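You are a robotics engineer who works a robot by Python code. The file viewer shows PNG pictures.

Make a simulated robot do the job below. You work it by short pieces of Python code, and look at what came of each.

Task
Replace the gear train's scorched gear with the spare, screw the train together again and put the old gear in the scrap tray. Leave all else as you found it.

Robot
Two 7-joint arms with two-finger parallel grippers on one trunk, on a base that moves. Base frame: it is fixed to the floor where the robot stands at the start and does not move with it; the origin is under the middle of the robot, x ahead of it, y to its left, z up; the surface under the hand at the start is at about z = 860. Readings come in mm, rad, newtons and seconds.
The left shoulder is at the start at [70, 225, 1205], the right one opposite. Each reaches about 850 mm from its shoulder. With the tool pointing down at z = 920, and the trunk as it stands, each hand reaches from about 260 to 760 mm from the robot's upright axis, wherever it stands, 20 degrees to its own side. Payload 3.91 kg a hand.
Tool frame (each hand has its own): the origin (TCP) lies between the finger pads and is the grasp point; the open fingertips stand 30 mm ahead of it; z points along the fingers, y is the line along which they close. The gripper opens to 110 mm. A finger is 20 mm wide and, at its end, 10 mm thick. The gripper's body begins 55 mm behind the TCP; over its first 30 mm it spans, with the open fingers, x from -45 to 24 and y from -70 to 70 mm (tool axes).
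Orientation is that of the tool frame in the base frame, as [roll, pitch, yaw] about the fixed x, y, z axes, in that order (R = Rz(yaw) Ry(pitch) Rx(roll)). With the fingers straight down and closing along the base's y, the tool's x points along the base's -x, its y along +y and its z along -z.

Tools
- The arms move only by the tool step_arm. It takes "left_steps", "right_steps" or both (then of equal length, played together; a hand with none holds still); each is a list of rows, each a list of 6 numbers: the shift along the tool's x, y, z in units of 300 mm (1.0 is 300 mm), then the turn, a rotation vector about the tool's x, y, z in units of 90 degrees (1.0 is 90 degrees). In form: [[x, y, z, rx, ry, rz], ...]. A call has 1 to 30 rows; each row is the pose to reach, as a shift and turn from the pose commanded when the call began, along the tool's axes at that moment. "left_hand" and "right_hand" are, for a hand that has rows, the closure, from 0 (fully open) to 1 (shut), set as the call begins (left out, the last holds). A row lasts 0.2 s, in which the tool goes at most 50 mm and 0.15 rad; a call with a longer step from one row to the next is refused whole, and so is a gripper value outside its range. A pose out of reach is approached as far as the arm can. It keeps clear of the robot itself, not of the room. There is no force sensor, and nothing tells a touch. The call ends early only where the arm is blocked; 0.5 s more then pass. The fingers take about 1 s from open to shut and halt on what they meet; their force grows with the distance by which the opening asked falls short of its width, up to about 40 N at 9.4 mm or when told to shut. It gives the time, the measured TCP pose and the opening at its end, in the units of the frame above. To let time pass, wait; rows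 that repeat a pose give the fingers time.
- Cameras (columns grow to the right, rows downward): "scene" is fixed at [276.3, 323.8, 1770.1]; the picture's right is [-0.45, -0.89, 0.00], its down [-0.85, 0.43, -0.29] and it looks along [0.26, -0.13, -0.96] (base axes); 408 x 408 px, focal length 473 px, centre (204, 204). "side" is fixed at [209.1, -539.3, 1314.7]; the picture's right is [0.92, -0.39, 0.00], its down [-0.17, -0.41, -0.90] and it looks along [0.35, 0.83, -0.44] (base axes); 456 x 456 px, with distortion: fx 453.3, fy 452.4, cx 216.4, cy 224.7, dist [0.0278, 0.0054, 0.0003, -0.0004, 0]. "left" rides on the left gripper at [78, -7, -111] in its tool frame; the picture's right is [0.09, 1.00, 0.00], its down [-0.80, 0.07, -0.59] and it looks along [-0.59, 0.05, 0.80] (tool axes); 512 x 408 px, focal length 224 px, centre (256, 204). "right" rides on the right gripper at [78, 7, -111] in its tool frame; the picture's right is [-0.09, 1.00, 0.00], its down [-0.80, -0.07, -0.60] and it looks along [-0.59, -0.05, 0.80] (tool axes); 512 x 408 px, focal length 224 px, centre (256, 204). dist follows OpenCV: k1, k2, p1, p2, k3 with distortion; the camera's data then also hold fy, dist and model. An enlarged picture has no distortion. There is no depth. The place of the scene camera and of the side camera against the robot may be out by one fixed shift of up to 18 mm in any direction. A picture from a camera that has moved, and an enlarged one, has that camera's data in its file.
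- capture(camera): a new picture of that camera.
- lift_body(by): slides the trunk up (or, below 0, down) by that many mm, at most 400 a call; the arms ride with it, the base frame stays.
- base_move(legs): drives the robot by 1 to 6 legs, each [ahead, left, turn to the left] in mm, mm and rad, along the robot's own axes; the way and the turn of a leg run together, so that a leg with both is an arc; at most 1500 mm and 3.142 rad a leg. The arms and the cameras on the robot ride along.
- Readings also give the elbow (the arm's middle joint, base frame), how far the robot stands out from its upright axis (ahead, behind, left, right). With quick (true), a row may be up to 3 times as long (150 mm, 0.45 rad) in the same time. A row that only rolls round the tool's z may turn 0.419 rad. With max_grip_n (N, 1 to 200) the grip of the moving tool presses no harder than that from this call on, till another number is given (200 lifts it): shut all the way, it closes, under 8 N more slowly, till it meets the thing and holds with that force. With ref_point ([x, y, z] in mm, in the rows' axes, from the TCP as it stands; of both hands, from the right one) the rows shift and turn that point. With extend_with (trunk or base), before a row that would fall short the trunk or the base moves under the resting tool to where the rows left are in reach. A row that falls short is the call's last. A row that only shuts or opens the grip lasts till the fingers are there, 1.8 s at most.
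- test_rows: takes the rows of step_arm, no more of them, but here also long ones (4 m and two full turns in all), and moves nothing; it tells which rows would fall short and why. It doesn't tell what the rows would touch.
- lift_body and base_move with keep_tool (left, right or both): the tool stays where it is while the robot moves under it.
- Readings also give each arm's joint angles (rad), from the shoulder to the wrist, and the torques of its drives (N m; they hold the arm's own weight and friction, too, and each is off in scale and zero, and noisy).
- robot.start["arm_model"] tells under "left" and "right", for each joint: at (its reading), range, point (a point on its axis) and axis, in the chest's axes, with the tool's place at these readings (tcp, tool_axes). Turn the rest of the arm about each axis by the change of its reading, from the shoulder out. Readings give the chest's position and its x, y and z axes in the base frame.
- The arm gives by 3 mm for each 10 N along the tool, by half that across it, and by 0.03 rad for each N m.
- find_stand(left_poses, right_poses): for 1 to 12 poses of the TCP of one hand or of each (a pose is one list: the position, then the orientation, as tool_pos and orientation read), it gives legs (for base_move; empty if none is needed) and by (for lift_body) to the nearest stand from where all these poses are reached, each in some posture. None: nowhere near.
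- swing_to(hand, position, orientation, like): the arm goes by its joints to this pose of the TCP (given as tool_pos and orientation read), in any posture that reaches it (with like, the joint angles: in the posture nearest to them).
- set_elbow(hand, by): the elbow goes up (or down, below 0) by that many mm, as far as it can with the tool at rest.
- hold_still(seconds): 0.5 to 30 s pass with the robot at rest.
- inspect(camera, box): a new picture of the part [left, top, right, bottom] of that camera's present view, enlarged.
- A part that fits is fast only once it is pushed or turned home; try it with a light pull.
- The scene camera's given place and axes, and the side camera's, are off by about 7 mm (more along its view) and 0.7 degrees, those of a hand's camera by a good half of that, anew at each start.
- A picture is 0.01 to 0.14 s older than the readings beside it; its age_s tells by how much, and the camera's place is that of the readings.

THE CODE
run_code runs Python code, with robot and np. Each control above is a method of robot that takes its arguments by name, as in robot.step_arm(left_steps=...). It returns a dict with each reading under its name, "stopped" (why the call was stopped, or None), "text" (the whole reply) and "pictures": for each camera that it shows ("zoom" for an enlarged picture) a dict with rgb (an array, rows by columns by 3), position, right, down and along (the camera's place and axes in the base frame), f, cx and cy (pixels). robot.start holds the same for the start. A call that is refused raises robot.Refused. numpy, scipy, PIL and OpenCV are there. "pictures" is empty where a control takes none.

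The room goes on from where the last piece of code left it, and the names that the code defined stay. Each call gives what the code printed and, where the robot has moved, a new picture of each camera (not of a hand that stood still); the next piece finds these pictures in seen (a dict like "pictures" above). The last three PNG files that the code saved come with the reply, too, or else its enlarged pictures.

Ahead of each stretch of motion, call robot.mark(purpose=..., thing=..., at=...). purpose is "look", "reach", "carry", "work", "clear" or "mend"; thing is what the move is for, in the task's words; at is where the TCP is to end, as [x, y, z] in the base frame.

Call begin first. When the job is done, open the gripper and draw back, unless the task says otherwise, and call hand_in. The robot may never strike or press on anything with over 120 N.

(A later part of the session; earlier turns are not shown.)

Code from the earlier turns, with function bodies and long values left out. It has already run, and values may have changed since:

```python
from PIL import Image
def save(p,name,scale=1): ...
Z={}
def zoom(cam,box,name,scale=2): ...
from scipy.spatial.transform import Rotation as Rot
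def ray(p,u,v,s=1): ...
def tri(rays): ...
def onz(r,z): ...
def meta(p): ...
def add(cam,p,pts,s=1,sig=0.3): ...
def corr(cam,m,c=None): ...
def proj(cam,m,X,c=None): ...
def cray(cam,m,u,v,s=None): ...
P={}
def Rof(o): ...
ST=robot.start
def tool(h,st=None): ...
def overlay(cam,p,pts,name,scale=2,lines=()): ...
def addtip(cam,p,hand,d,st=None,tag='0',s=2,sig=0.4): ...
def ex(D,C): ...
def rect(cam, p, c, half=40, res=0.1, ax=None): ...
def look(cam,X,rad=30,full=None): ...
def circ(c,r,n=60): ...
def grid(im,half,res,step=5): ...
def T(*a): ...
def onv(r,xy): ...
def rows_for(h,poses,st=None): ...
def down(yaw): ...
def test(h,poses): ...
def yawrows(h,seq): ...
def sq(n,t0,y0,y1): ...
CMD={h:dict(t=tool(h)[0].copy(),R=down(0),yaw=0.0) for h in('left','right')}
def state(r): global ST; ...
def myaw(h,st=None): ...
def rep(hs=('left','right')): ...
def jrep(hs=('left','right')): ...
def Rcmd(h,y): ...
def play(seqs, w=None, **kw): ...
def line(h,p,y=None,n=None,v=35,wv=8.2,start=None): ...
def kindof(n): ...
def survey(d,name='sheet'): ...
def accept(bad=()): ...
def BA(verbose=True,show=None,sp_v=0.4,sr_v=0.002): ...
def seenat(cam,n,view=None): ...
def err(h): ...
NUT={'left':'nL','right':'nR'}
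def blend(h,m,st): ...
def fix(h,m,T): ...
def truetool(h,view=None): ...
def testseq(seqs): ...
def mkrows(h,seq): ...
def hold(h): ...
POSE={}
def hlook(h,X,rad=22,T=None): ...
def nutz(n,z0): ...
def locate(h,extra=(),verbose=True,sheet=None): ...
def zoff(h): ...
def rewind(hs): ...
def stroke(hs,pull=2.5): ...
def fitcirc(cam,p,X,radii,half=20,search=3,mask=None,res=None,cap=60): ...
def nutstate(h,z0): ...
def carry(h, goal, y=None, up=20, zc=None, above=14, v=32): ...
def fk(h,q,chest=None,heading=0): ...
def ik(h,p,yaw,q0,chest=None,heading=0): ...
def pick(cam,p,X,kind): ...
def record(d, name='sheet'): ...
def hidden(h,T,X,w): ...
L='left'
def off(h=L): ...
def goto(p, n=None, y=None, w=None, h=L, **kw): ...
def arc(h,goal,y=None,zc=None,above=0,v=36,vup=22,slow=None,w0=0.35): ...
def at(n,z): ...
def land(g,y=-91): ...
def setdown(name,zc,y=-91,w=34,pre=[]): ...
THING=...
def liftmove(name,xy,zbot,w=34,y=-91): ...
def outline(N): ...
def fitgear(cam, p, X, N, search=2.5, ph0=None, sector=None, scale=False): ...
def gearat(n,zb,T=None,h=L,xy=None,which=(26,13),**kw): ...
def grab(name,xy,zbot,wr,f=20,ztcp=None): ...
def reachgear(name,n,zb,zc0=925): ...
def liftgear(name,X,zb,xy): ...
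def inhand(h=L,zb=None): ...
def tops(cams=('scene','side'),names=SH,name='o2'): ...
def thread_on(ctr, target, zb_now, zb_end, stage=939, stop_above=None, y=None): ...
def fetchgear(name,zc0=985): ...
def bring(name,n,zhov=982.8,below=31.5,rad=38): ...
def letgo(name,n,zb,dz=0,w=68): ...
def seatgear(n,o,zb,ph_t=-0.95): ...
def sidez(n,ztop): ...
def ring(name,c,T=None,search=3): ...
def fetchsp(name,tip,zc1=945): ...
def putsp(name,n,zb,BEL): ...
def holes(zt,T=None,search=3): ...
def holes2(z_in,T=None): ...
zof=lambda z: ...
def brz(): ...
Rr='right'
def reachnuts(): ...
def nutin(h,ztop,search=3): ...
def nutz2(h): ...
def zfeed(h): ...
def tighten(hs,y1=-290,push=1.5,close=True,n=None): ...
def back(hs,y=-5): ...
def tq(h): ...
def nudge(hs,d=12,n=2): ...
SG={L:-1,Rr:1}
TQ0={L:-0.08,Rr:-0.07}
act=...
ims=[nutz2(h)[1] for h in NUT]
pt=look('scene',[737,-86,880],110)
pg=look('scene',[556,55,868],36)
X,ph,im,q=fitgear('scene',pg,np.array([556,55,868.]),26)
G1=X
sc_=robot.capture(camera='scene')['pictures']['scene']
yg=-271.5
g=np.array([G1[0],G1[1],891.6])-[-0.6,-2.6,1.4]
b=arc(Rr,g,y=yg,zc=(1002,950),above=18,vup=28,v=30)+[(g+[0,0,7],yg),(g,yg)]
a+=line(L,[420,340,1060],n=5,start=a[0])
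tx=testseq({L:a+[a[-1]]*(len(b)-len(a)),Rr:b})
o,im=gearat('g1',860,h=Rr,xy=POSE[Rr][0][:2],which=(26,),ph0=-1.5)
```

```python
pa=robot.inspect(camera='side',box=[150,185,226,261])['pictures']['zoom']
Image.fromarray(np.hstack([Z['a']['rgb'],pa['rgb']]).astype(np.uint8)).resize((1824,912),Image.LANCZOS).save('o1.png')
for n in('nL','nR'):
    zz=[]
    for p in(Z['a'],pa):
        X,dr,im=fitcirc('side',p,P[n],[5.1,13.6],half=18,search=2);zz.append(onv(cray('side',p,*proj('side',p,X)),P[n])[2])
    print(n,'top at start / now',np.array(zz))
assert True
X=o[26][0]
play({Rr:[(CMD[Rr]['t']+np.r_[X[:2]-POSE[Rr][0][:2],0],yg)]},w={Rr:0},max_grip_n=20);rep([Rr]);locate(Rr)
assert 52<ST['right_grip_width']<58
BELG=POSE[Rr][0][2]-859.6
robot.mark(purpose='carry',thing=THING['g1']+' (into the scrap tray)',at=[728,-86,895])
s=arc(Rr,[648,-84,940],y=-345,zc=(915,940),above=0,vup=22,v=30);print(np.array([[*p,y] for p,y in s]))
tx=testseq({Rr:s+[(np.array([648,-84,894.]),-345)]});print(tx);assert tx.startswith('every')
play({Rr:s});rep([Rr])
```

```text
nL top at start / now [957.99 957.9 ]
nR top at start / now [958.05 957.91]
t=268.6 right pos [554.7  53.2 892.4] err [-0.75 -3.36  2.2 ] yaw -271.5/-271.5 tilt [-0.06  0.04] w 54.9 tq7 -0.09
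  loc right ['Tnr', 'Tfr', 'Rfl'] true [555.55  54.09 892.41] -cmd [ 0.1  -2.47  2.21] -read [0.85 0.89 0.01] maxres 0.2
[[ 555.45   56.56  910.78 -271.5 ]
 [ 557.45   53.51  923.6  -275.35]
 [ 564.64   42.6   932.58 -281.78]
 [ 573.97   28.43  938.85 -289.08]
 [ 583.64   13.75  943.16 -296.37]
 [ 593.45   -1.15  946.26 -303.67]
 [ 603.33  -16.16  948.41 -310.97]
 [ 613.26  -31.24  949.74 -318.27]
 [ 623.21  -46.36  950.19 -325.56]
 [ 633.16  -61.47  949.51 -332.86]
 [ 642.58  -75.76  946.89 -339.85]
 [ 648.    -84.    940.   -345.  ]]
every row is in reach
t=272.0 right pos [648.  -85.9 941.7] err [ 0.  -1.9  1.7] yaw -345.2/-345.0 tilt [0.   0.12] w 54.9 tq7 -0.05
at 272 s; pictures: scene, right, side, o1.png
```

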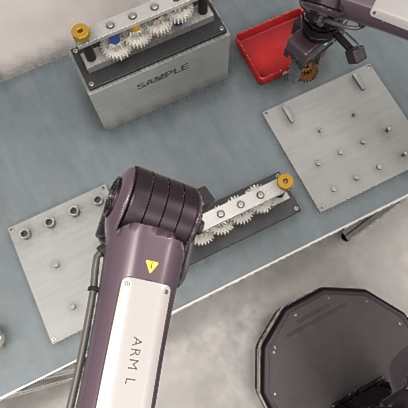

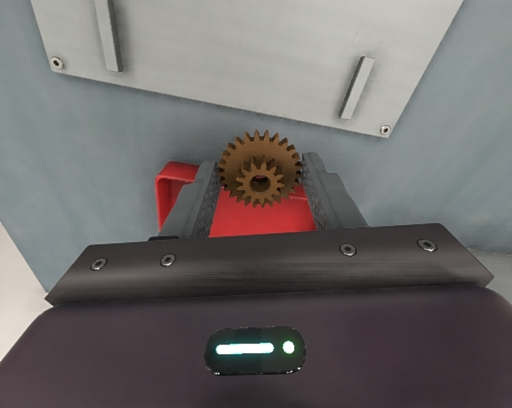

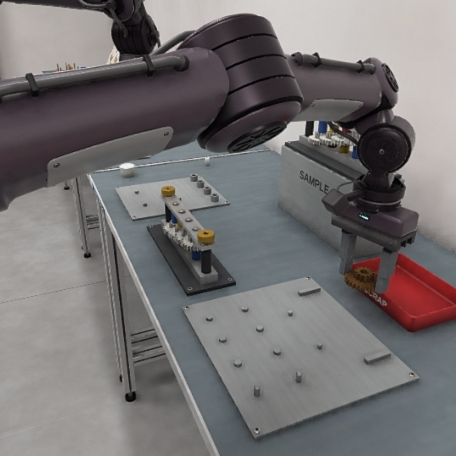

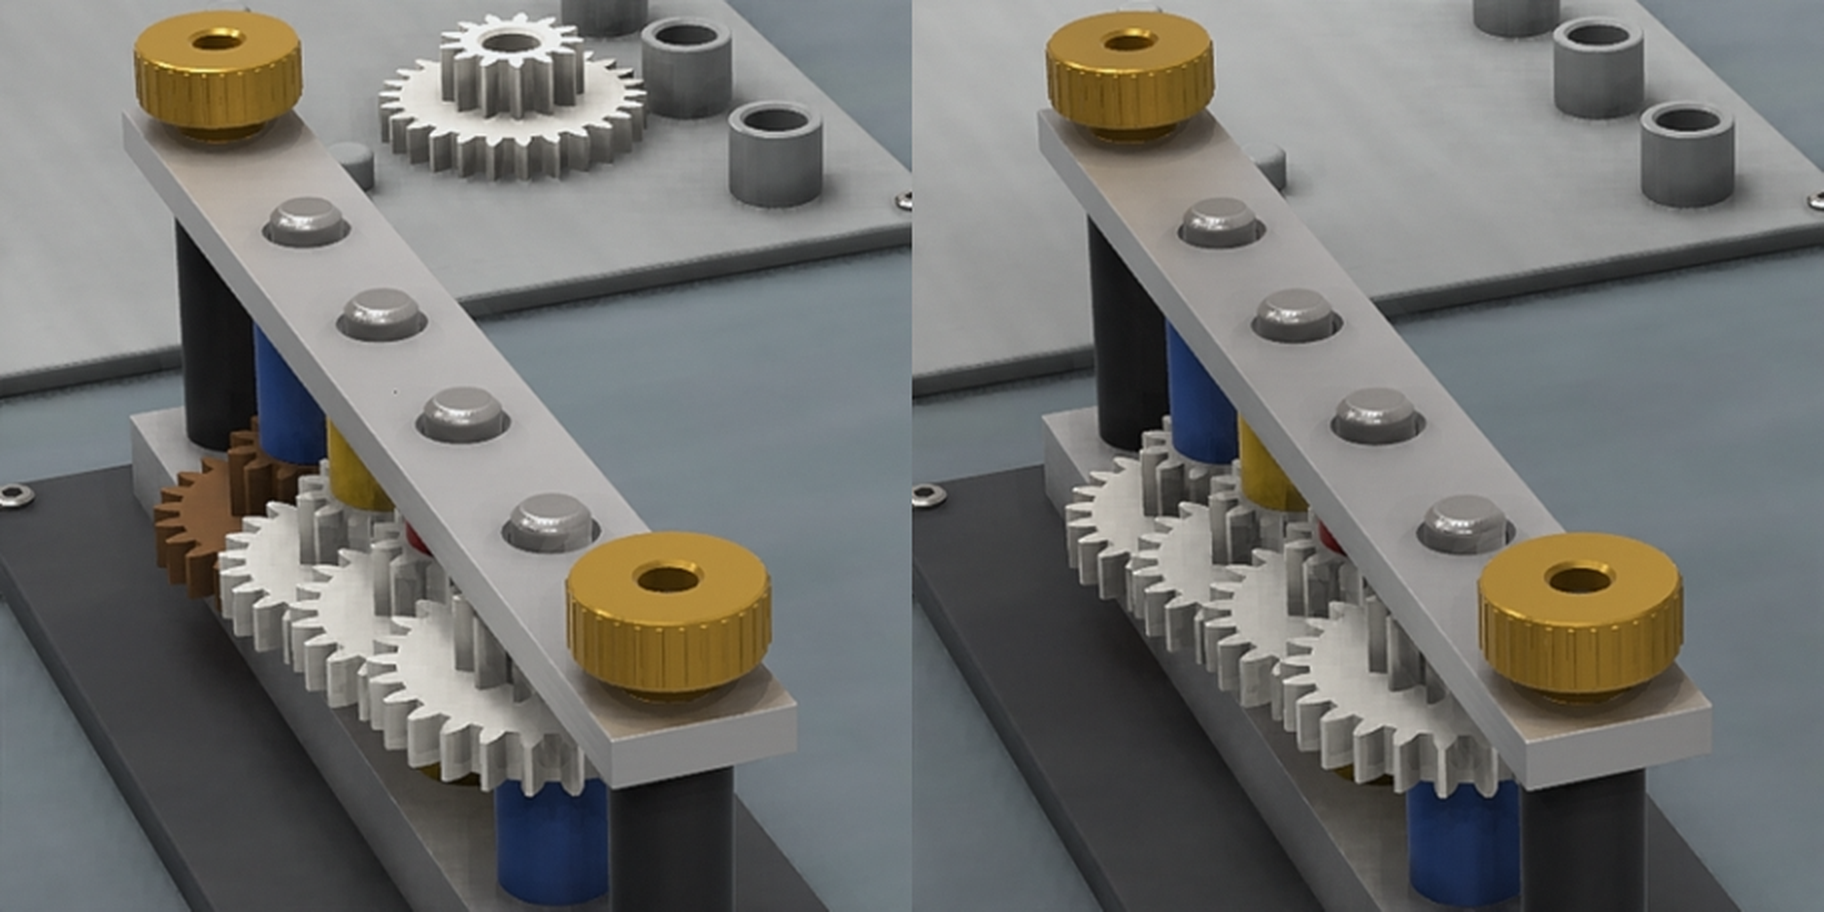

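```python
b0=np.array(ST['robot x, y, heading']);e0={h:err(h) for h in NUT}
r=state(robot.base_move(legs=[[80,0,0]]));b1=np.array(ST['robot x, y, heading']);print(r['stopped'],b0,b1)
dth=b1[2]-b0[2];Rz=Rot.from_euler('z',dth).as_matrix()
for h in NUT:
    t=Rz@(CMD[h]['t']-np.r_[b0[:2],0])+np.r_[b1[:2],0];y=CMD[h]['yaw']+np.degrees(dth);CMD[h]=dict(t=t,R=down(y),yaw=y)
rep();locate(Rr)
print(testseq({Rr:[(CMD[Rr]['t']+[0,0,-46],CMD[Rr]['yaw'])]}))
save(look('side',[735,-86,890],95),'o1.png',2)
```

```text
None [3.3 2.8 0. ] [81.2  0.2 -0. ]
t=273.8 left pos [ 499.6  340.6 1058.7] err [ 0.02  5.29 -1.3 ] yaw -271.0/-271.3 tilt [-0.11  0.32] w 43.7 tq7 -0.02
t=273.8 right pos [727.7 -86.1 943.2] err [2.24 3.72 3.2 ] yaw -345.1/-345.3 tilt [0.14 0.04] w 54.9 tq7 -0.01
  loc right [] true [726.93 -86.54 943.  ] -cmd [1.47 3.28 3.  ] -read [-0.77 -0.44 -0.2 ] maxres 0.0
every row is in reach
at 274 s; pictures: scene, right, left, side, o1.png
```

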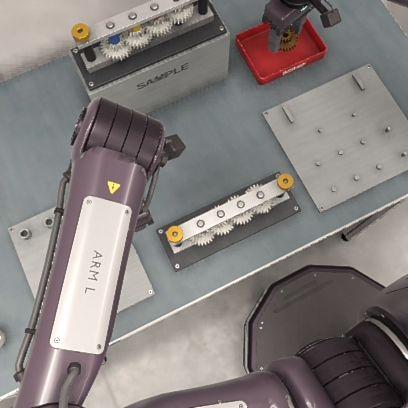

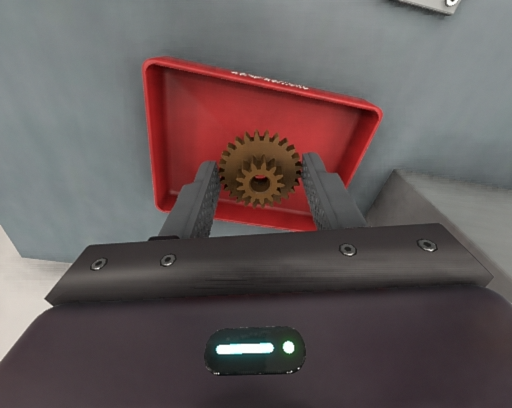

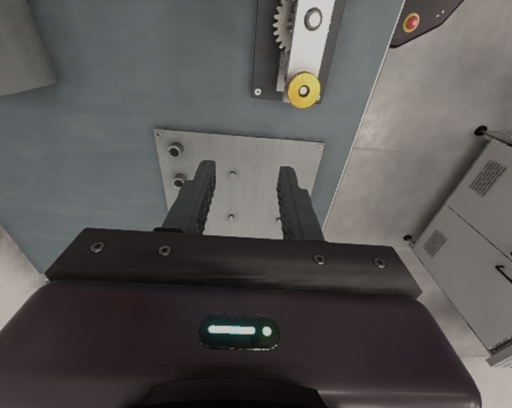

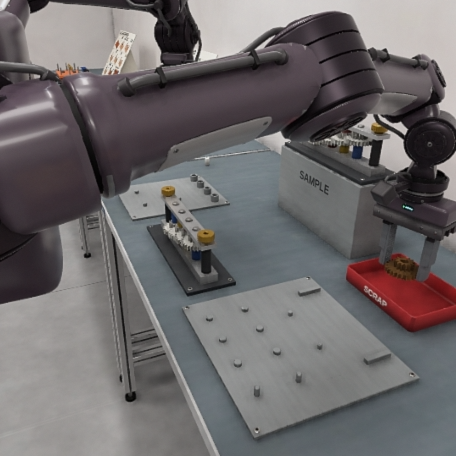

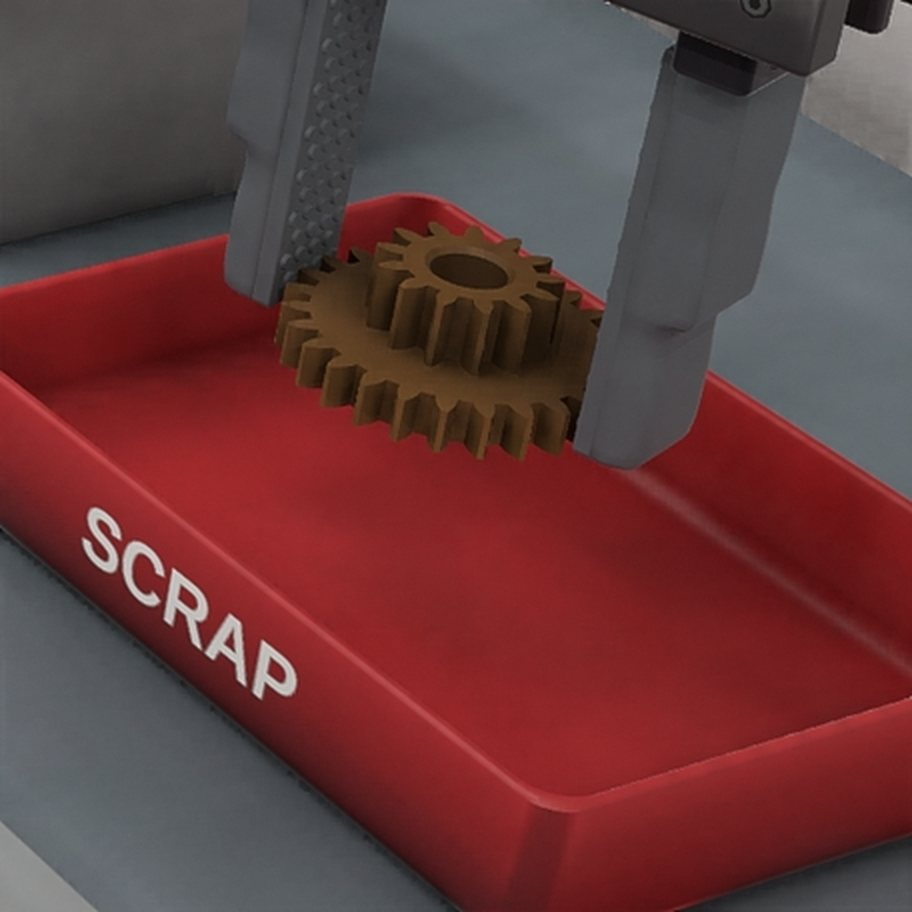

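```python
c=CMD[Rr]['t'].copy();y=CMD[Rr]['yaw'];dz=862.3+BELG-0.3-POSE[Rr][0][2];print(BELG,dz)
play({Rr:[(c+[0,0,z],y) for z in(dz*.42,dz*.78,dz+3.5,dz)]});rep([Rr])
assert not ST['stopped'] and ST['right_tool_pos'][2]<899
robot.mark(purpose='clear',thing=THING['g1'],at=[660,-100,1020])
play({Rr:hold(Rr)},w={Rr:76});rep([Rr])
c=CMD[Rr]['t'].copy()
s=[(c+[0,0,22],y),(c+[-2,0,52],y),(c+[-16,-4,82],y),(c+[-40,-10,106],y),(c+[-70,-16,122],y)]
tx=testseq({Rr:s});print(tx);assert tx.startswith('every')
play({Rr:s});rep()
save(look('scene',[737,-86,880],110),'o1.png',2)
save(look('scene',[452,187,925],135),'o2.png',2)
save(look('side',[452,187,925],95),'o3.png',2)
```

```text
32.813662020280844 -48.18605883991063
t=274.9 right pos [727.3 -86.  896.4] err [1.84 3.82 4.59] yaw -345.2/-345.3 tilt [0.14 0.04] w 54.9 tq7 -0.1
t=275.7 right pos [728.3 -86.9 893.6] err [2.84 2.92 1.79] yaw -345.1/-345.3 tilt [0.   0.12] w 75.6 tq7 -0.03
every row is in reach
t=277.2 left pos [ 499.3  340.2 1059.1] err [-0.28  4.89 -0.9 ] yaw -271.0/-271.3 tilt [-0.11  0.21] w 43.7 tq7 -0.1
t=277.2 right pos [ 654.6 -103.2 1016.9] err [-0.86  2.62  3.09] yaw -345.1/-345.3 tilt [ 0.01 -0.17] w 75.6 tq7 -0.1
at 277 s; pictures: scene, right, side, o1.png, o2.png, o3.png
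```

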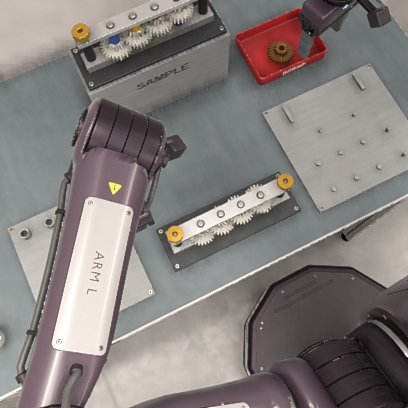

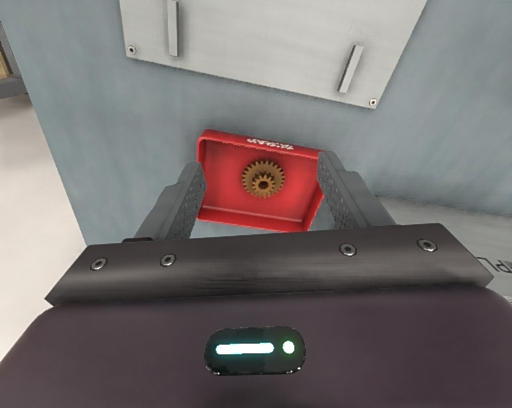

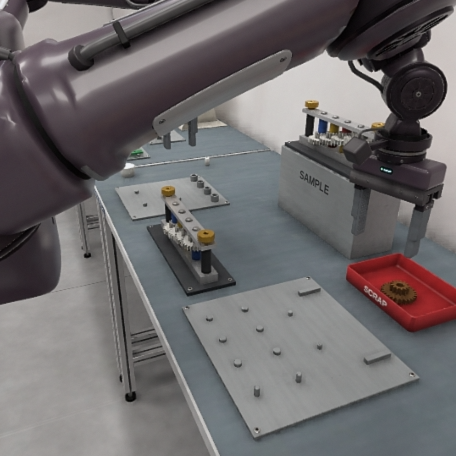

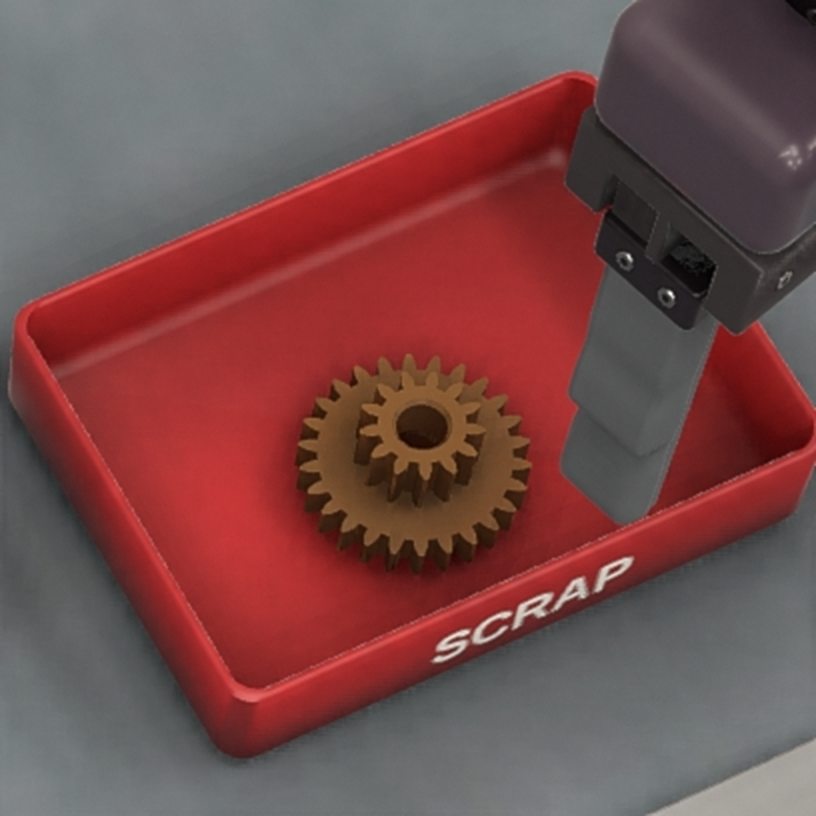

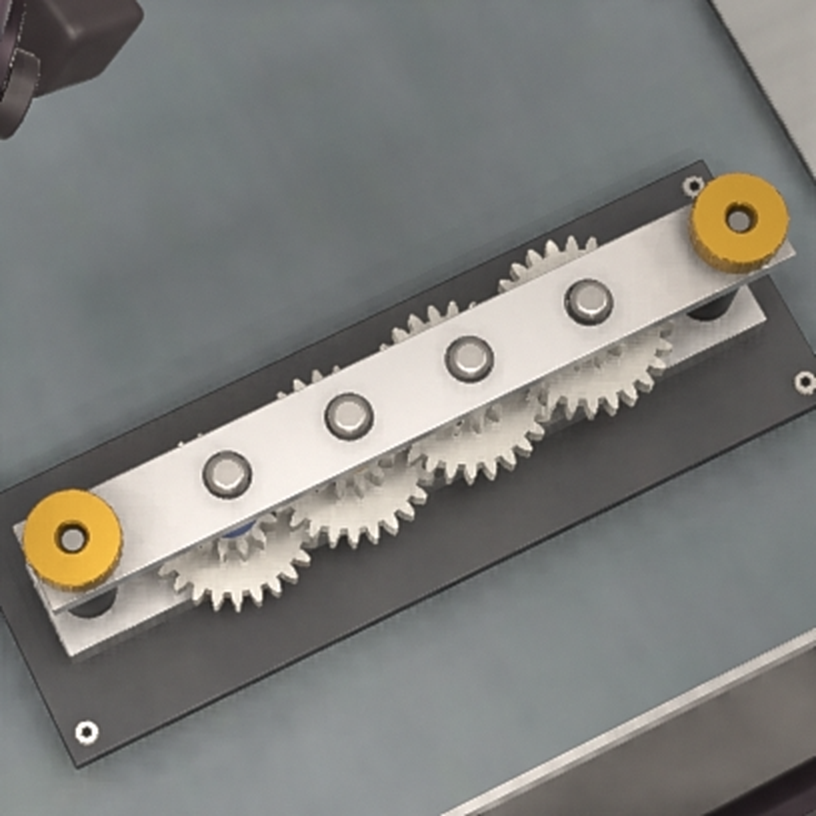

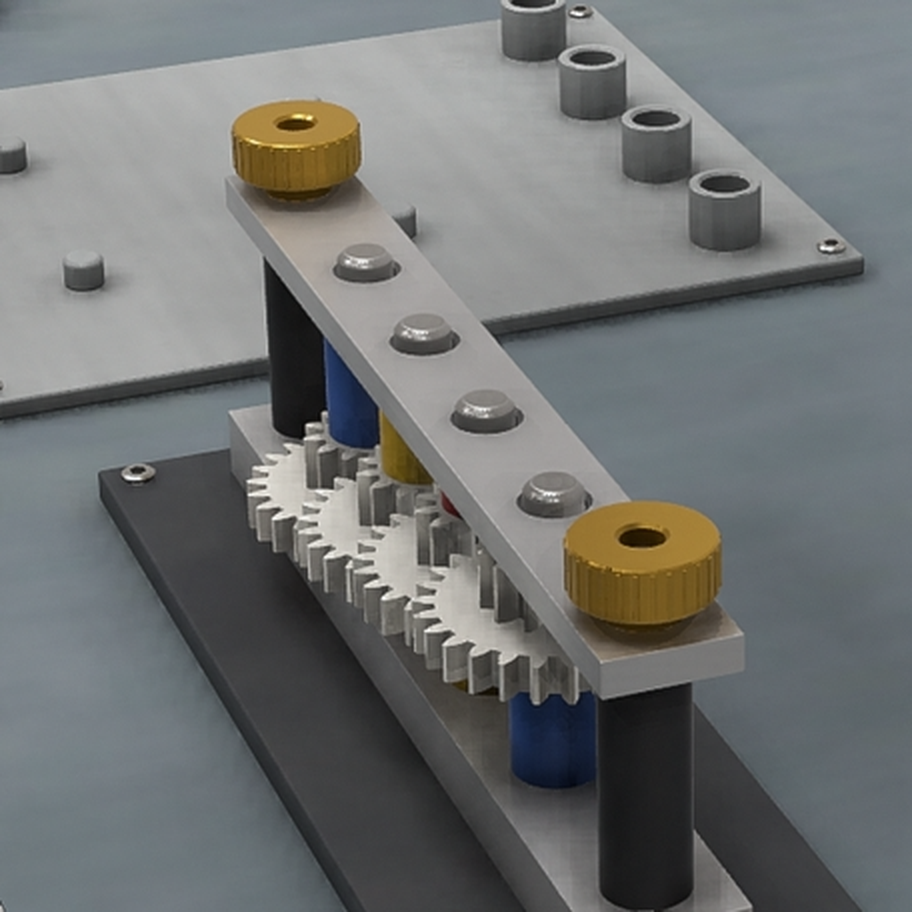

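```python
robot.mark(purpose='clear',thing='the gear train and the scrap tray',at=[655,-103,1017])
play({h:hold(h) for h in NUT},w={L:110,Rr:110});rep()
```

```text
t=278.9 left pos [ 499.7  340.8 1058.5] err [ 0.12  5.49 -1.5 ] yaw -271.2/-271.3 tilt [-0.16  0.5 ] w 109.9 tq7 0.01
t=278.9 right pos [ 656.3 -103.8 1016.8] err [0.84 2.02 2.99] yaw -345.1/-345.3 tilt [-0.02 -0.06] w 109.9 tq7 -0.06
at 279 s; pictures: scene, right, left, side
```

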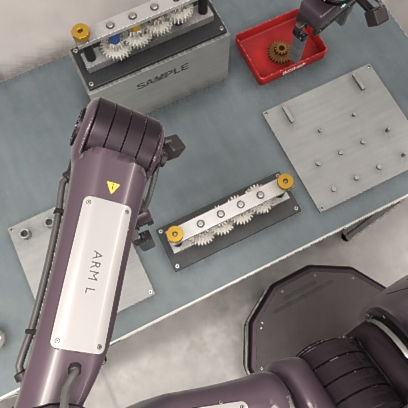

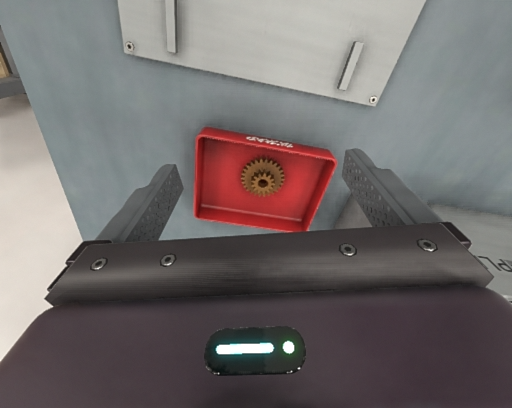

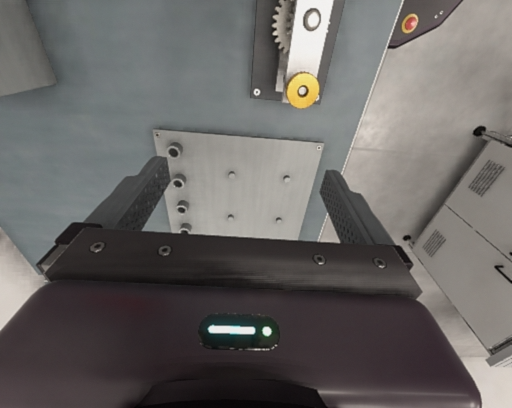

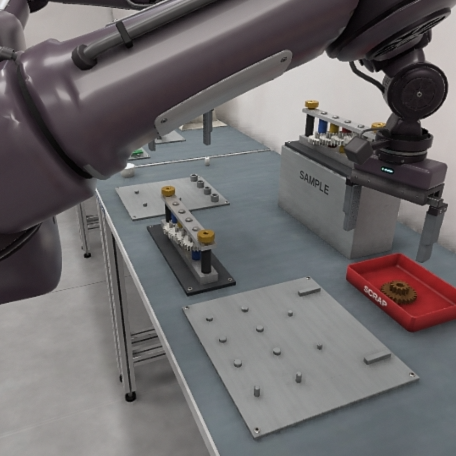

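Request:
hand_in()

```text
Handed in.
```

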